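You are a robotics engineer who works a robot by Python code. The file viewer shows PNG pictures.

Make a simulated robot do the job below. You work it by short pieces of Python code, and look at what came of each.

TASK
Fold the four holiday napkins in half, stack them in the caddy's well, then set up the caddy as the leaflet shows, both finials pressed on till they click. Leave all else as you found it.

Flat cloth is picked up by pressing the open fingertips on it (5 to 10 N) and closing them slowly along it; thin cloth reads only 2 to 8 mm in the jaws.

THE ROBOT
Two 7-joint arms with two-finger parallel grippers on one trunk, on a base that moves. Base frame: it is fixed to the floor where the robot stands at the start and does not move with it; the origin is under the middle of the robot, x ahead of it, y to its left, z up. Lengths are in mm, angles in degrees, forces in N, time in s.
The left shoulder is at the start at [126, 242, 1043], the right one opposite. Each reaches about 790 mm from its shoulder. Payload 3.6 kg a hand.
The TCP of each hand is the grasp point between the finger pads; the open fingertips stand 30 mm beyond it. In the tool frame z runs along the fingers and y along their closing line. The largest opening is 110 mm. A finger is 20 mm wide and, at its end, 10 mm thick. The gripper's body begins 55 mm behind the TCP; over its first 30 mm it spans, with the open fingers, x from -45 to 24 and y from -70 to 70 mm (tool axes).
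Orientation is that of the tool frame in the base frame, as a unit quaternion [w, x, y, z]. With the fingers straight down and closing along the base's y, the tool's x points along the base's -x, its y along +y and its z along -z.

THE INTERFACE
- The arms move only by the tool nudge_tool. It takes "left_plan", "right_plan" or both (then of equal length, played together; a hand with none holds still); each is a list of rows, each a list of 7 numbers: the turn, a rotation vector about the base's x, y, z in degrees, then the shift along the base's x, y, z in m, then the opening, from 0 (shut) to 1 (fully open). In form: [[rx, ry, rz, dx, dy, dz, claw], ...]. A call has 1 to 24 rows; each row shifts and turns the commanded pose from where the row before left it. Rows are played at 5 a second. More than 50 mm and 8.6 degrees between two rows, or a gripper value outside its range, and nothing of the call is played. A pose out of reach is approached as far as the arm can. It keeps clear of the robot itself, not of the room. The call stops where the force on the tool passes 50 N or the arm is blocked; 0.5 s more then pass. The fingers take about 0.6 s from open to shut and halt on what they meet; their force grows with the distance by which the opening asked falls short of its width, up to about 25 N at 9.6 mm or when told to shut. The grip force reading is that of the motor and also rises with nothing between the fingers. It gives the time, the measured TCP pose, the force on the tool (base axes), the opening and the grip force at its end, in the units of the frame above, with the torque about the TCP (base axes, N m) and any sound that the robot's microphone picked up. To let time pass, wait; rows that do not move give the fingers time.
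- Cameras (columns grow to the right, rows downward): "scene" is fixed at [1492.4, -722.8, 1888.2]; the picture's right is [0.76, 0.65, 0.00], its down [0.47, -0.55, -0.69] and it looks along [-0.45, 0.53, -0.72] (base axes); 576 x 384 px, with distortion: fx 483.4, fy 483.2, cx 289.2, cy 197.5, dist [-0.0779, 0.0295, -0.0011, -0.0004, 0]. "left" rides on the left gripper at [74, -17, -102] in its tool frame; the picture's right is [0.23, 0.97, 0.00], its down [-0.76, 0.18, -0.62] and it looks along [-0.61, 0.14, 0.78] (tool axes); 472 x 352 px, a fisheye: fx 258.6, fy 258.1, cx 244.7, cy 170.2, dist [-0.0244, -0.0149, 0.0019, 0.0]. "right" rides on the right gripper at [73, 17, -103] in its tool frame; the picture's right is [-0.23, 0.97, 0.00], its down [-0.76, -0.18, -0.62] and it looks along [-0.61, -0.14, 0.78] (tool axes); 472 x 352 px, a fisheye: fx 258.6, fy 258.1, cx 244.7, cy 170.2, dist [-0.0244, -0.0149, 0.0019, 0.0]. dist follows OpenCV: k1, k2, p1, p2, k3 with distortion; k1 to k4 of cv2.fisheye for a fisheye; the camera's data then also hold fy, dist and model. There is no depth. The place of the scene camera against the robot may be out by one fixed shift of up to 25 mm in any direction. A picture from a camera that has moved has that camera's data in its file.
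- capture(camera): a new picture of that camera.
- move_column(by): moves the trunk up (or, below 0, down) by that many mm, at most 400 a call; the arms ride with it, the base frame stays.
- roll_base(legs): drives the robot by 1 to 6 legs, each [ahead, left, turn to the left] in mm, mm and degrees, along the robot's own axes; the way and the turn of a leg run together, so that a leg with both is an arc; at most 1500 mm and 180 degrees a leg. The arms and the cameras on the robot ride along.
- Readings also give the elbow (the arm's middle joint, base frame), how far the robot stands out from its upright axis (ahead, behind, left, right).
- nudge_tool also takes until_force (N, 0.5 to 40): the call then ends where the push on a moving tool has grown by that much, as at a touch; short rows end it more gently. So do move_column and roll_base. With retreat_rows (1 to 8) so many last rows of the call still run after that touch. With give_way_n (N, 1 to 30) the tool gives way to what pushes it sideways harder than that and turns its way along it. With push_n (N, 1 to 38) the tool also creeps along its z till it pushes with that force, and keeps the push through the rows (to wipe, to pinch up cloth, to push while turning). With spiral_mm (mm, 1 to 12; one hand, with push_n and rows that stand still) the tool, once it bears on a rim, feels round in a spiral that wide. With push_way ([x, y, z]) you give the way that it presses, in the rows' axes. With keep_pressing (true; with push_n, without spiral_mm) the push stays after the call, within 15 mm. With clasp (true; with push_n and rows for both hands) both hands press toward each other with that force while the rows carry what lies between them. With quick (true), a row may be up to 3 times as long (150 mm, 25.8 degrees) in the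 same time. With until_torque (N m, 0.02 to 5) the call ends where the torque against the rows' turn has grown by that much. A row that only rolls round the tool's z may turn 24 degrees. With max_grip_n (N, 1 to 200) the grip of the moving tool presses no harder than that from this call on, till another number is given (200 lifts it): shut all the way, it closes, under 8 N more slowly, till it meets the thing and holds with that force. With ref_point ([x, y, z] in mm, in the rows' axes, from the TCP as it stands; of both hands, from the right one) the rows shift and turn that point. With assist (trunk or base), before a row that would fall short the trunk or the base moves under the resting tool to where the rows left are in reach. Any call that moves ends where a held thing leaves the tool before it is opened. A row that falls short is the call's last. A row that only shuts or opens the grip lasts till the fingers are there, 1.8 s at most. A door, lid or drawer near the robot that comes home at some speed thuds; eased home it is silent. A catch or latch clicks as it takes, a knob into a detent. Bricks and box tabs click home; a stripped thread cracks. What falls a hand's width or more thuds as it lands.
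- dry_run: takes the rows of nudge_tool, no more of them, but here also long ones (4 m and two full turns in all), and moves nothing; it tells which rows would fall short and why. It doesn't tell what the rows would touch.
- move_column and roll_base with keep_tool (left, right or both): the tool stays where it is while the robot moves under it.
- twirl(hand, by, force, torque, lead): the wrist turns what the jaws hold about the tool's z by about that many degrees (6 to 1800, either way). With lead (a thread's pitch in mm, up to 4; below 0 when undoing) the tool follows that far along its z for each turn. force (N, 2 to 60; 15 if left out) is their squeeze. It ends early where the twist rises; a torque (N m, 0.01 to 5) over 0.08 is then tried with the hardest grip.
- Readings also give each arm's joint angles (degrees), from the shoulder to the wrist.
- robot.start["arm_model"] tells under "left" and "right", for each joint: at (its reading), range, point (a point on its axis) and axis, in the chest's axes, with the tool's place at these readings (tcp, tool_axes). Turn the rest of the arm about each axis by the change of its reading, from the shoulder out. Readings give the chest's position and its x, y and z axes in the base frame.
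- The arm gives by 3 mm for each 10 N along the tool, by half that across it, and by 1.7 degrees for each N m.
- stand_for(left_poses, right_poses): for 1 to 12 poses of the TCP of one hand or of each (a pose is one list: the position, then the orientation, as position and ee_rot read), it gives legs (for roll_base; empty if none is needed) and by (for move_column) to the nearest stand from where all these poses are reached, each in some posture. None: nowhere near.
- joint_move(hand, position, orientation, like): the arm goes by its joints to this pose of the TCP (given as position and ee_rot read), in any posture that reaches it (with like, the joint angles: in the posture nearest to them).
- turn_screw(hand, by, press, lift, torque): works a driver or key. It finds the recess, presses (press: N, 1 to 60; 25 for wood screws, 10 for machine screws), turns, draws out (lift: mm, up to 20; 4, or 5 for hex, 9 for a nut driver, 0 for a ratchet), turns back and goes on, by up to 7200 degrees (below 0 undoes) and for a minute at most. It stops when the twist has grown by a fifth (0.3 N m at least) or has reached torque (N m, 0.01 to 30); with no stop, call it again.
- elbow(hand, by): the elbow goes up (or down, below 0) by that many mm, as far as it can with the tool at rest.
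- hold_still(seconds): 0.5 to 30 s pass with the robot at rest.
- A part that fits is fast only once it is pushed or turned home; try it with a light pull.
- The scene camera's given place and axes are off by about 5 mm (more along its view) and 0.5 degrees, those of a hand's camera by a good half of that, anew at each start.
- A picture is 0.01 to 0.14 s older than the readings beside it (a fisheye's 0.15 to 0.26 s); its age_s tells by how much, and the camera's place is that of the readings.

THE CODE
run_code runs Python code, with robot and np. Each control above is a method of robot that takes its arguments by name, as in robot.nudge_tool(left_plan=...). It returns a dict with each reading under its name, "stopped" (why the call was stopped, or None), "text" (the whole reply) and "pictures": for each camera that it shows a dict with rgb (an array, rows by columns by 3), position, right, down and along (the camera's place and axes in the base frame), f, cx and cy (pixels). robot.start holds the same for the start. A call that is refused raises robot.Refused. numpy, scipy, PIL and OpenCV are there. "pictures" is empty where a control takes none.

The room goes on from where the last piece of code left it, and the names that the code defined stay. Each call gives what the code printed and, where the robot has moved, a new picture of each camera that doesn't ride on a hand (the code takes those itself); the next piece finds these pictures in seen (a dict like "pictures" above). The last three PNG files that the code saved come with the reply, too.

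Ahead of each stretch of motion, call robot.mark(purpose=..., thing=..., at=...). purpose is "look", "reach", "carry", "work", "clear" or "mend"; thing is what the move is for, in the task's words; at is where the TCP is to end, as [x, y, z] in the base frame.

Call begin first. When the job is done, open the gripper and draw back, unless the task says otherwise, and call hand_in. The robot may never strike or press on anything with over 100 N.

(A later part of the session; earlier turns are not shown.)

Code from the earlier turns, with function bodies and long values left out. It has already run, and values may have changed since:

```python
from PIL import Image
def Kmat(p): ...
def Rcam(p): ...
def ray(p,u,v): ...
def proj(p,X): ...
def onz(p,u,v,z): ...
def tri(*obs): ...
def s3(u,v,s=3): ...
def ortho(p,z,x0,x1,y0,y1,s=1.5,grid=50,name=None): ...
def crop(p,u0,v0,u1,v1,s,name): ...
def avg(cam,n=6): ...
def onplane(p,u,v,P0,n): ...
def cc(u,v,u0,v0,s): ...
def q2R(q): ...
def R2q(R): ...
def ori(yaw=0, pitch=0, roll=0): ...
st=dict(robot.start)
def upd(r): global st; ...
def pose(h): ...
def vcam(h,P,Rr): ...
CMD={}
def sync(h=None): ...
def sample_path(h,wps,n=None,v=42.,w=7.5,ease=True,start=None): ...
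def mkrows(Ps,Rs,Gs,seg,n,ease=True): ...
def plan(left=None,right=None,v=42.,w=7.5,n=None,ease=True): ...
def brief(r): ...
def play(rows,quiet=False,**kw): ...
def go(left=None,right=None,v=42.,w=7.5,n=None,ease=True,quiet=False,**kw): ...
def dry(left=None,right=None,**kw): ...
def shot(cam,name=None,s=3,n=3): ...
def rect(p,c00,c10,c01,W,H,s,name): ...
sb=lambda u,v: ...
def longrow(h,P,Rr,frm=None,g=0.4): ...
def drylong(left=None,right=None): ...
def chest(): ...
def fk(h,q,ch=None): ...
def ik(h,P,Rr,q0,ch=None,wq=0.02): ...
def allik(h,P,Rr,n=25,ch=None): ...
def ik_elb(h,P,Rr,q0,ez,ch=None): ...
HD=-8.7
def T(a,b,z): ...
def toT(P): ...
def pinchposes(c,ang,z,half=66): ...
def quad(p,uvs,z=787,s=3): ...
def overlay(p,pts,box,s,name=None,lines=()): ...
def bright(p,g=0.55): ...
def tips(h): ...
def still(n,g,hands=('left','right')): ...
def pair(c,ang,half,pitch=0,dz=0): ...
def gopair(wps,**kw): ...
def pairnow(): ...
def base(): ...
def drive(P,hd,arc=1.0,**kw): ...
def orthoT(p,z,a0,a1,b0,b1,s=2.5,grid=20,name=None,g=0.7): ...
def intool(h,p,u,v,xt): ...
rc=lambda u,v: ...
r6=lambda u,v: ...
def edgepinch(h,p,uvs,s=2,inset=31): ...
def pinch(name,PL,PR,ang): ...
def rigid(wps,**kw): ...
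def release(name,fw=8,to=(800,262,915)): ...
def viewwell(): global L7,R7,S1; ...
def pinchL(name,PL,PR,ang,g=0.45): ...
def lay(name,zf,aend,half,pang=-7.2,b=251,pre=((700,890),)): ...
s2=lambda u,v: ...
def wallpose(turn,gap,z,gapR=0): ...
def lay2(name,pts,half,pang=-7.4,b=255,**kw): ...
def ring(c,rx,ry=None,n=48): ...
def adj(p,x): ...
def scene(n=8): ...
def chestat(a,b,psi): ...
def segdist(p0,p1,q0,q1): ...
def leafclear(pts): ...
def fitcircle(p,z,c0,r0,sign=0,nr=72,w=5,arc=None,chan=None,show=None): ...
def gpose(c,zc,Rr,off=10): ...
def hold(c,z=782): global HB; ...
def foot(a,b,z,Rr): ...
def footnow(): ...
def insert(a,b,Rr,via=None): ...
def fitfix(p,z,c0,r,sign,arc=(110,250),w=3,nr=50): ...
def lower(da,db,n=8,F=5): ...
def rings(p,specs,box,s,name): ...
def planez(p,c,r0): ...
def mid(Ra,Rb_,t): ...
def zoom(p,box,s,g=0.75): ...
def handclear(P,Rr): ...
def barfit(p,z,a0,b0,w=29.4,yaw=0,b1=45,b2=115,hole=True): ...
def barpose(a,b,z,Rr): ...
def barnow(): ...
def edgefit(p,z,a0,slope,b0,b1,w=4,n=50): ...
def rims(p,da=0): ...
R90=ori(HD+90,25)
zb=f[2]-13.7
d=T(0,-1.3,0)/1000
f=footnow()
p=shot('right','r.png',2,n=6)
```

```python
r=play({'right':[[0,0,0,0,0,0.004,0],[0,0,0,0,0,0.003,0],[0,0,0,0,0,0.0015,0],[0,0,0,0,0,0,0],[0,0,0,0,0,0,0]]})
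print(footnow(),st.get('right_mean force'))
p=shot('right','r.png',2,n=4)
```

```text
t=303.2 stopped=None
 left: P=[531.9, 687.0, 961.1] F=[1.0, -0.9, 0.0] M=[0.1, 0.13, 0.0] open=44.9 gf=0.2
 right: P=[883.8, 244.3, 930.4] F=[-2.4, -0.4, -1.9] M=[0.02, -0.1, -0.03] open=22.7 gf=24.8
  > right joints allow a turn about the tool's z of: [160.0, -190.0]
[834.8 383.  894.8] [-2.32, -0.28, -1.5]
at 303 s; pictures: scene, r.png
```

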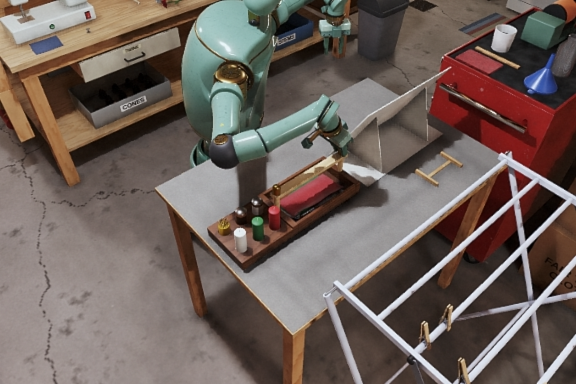

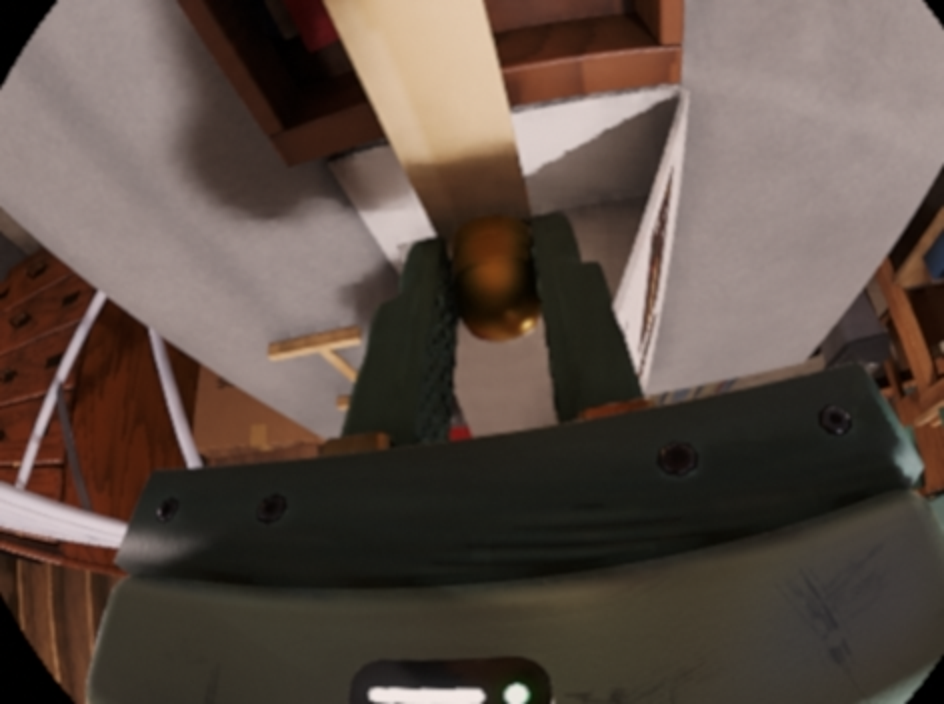

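```python
r=play({'right':[[0,0,0,0,0,0.0008,0],[0,0,0,0,0,0,0],[0,0,0,0,0,0,0]]})
print(footnow(),st.get('right_mean force'))
```

```text
t=303.9 stopped=None
 left: P=[532.2, 687.1, 960.9] F=[0.9, -0.6, -0.2] M=[0.07, 0.12, 0.0] open=44.9 gf=0.0
 right: P=[883.8, 244.3, 930.4] F=[-1.2, 0.1, -5.1] M=[0.0, -0.07, -0.02] open=22.7 gf=24.3
  > right joints allow a turn about the tool's z of: [160.0, -190.0]
[834.8 382.9 894.8] [-1.21, 0.37, -4.89]
at 304 s; pictures: scene
```

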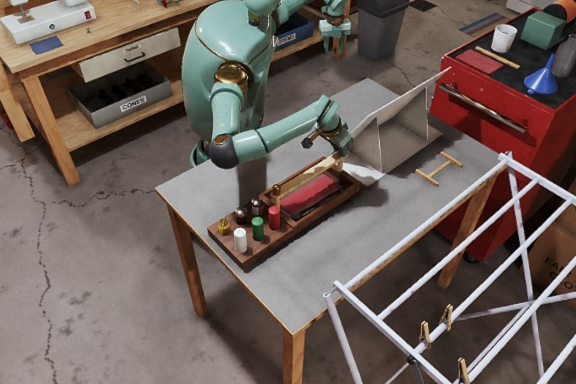

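```python
sync('right'); P0,R0=pose('right')
Re=ori(HD+40,22); Pe=T(765,90,1010)
way=[(P0+T(0,-18,40),R90),(T(825,280,1000),mid(R90,Re,0.25)),(Pe,Re)]
dr=drylong(None,way); print(dr,[handclear(*w) for w in way])
if 'every row' in dr:
    robot.mark(purpose='clear',thing='second finial',at=[float(x) for x in Pe])
    r=play({'right':[[0,0,0,0,0,-0.001,0.34],[0,0,0,0,0,0,0.34]]},quiet=True); sync('right')
    r=go(right=[(way[0][0],way[0][1],0.36),(way[1][0],way[1][1],0.6),(Pe,Re,0.8)],v=32)
    p=shot('right','r.png',2,n=6)
    sc=scene(8); im=Image.fromarray(sc['rgb']).crop((190,110,480,310)); im.resize((im.width*5,im.height*5),Image.BICUBIC).save('o.png')
```

```text
every row is in reach [(67, 943), (143, 973), (311, 982)]
t=307.2 stopped=None
 left: P=[532.0, 687.0, 960.7] F=[1.0, -0.6, 0.1] M=[0.07, 0.14, 0.01] open=44.9 gf=0.1
 right: P=[769.5, -26.9, 1009.3] F=[-0.3, -0.2, -0.3] M=[0.0, -0.05, 0.01] open=86.9 gf=0.1
  > right joints allow a turn about the tool's z of: [160.0, -230.0]
at 307 s; pictures: scene, r.png, o.png
```

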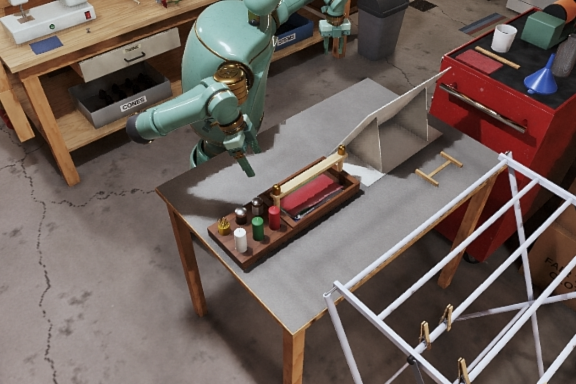

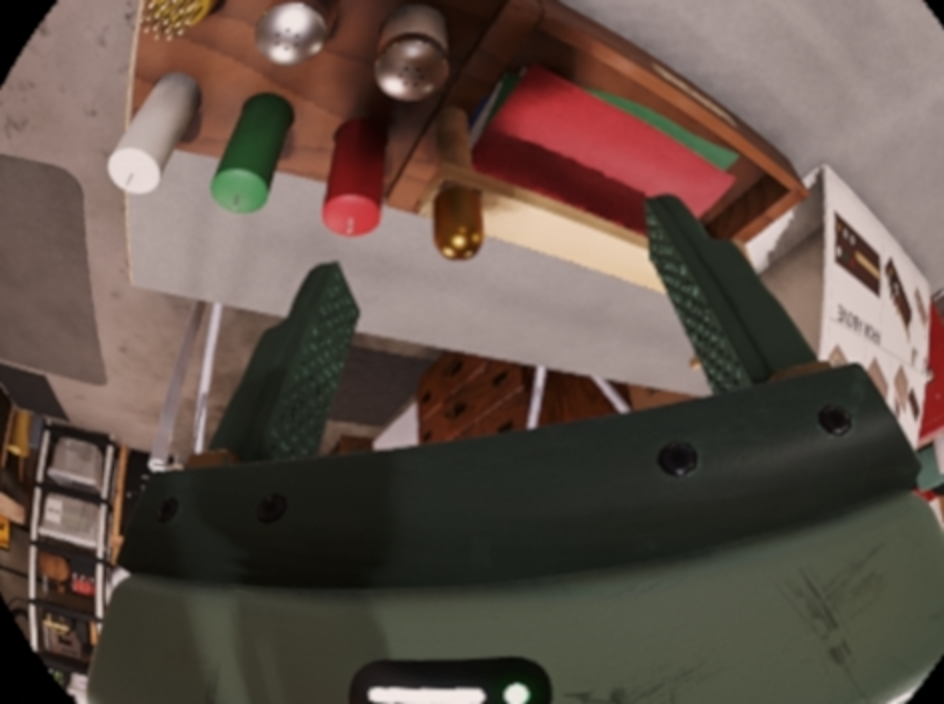

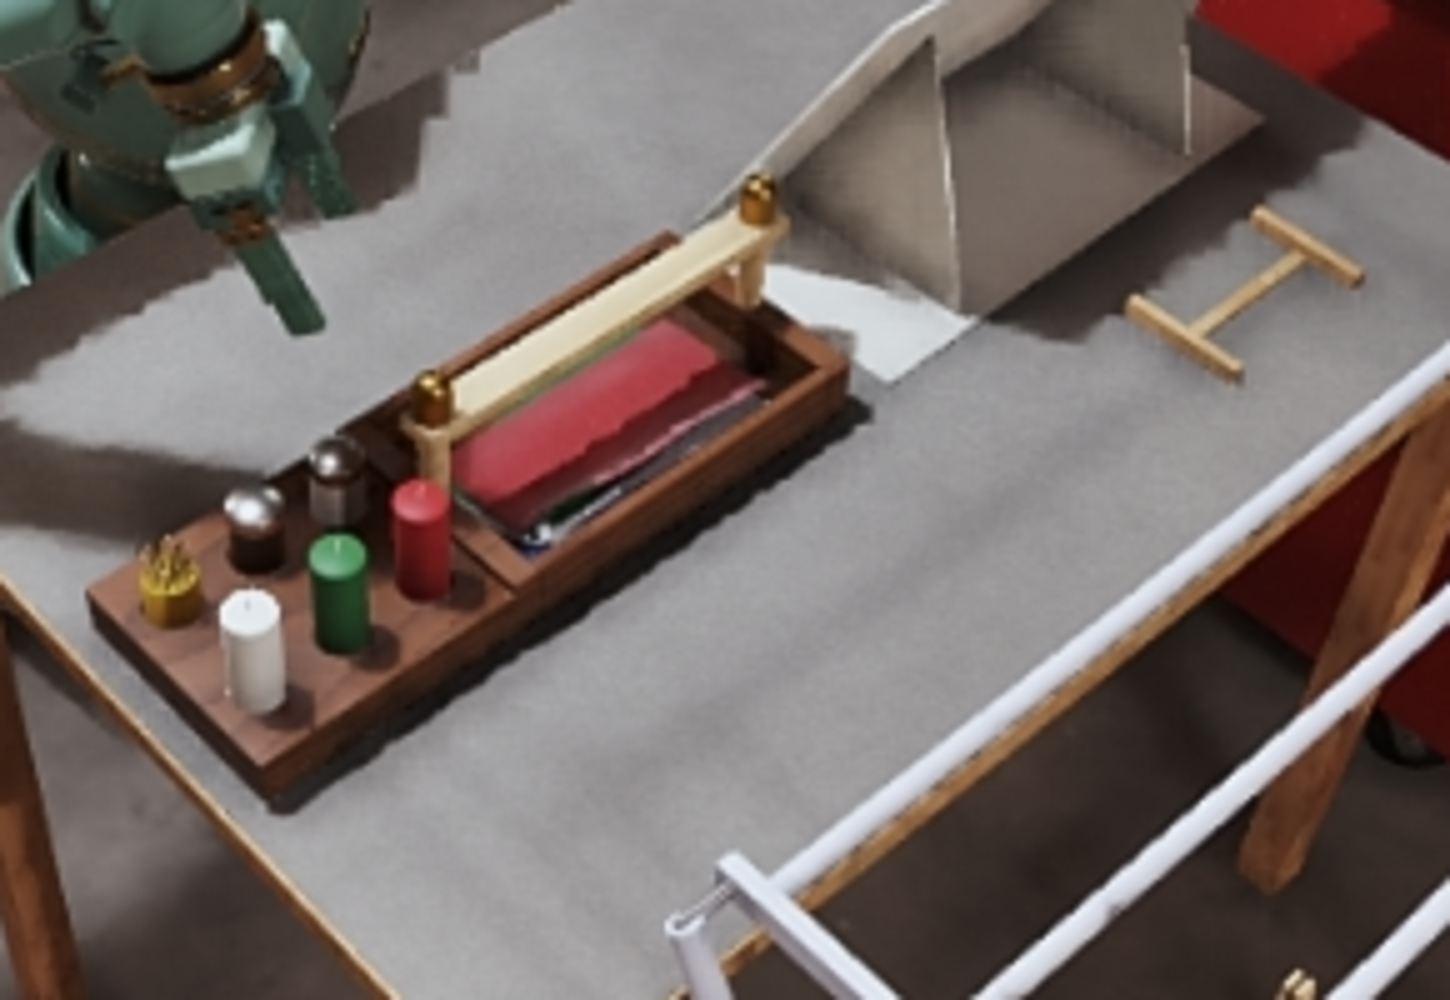

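```python
s0=robot.start['pictures']['scene']['rgb']; s1=sc['rgb']
df=np.clip(np.abs(s0.astype(float)-s1.astype(float)*s0.mean()/s1.mean())*3,0,255).astype(np.uint8)
o=Image.new('RGB',(1152,768)); o.paste(Image.fromarray(s0),(0,0)); o.paste(Image.fromarray(s1),(576,0)); o.paste(Image.fromarray(df),(0,384)); o.paste(Image.fromarray(((s0.astype(int)+s1)//2).astype(np.uint8)),(576,384))
o.resize((1728,1152),Image.BICUBIC).save('o.png')
```

```text
at 307 s; pictures: o.png
```

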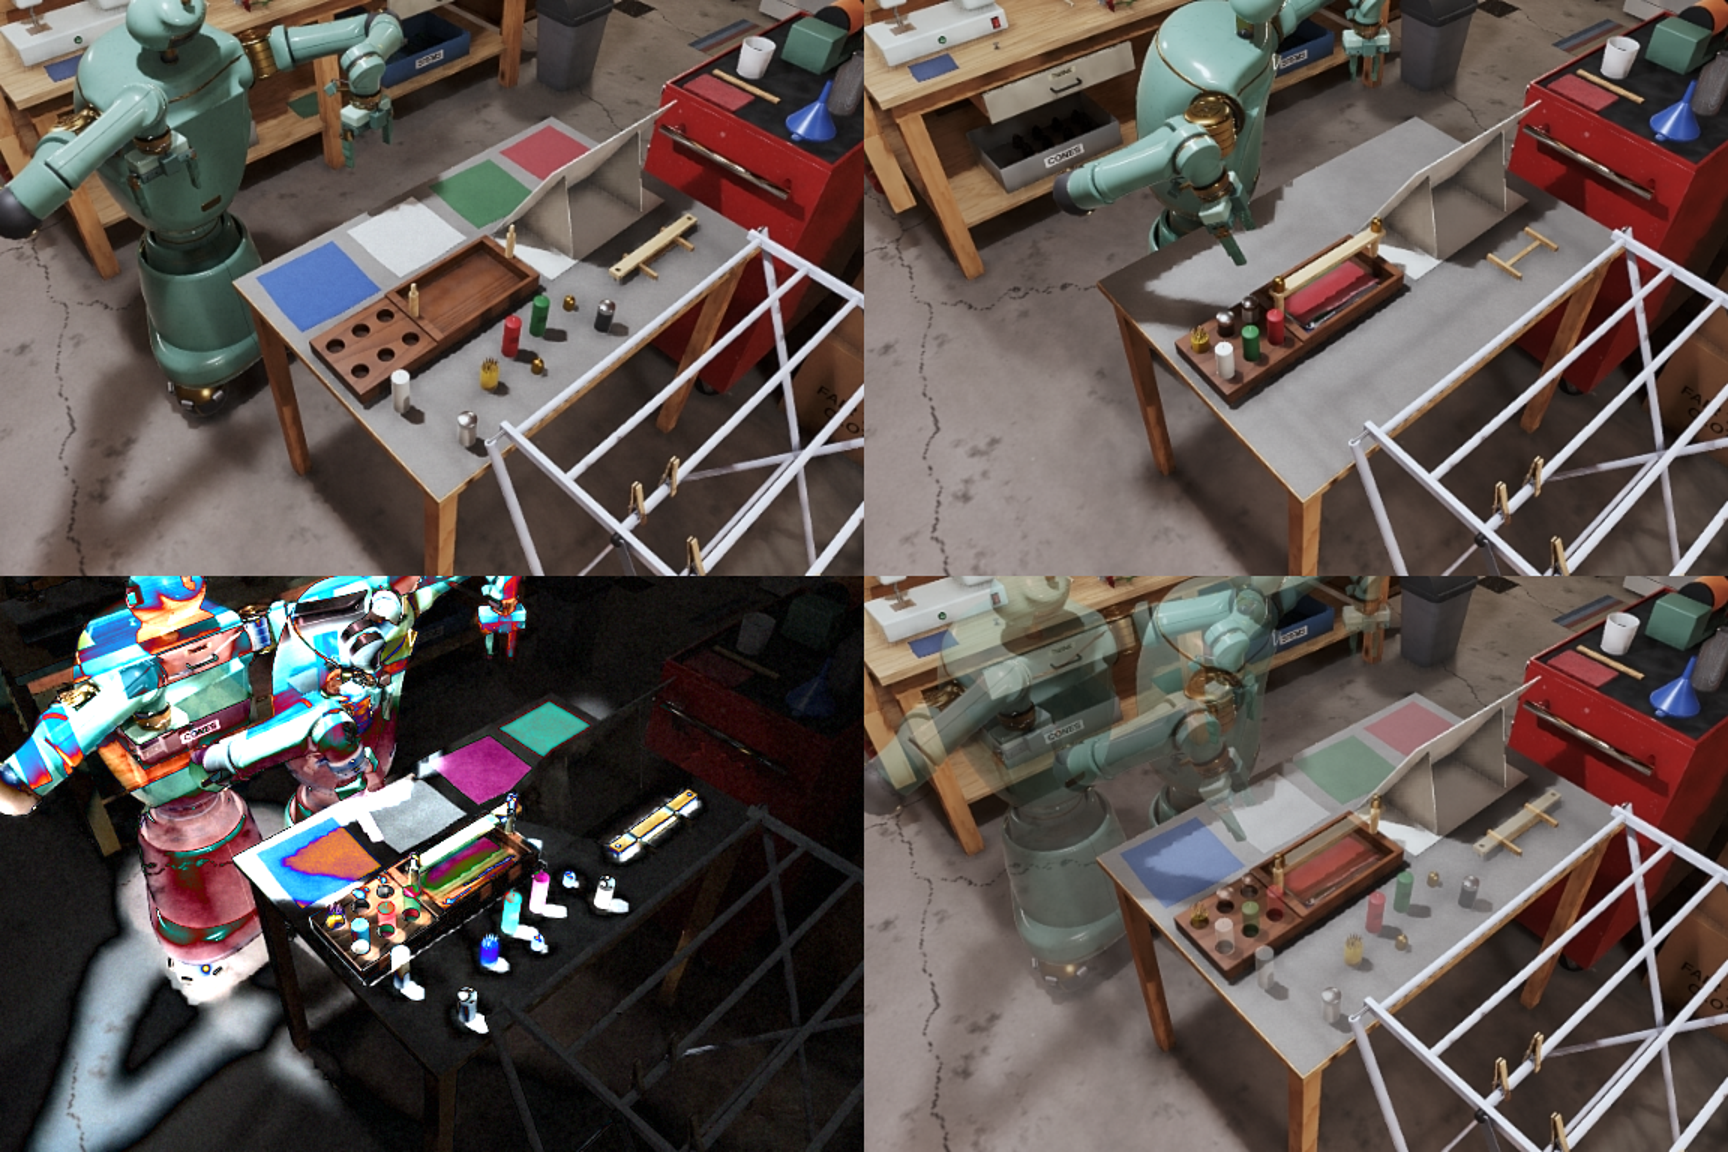

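Request:
hand_in()

```text
Handed in.
```

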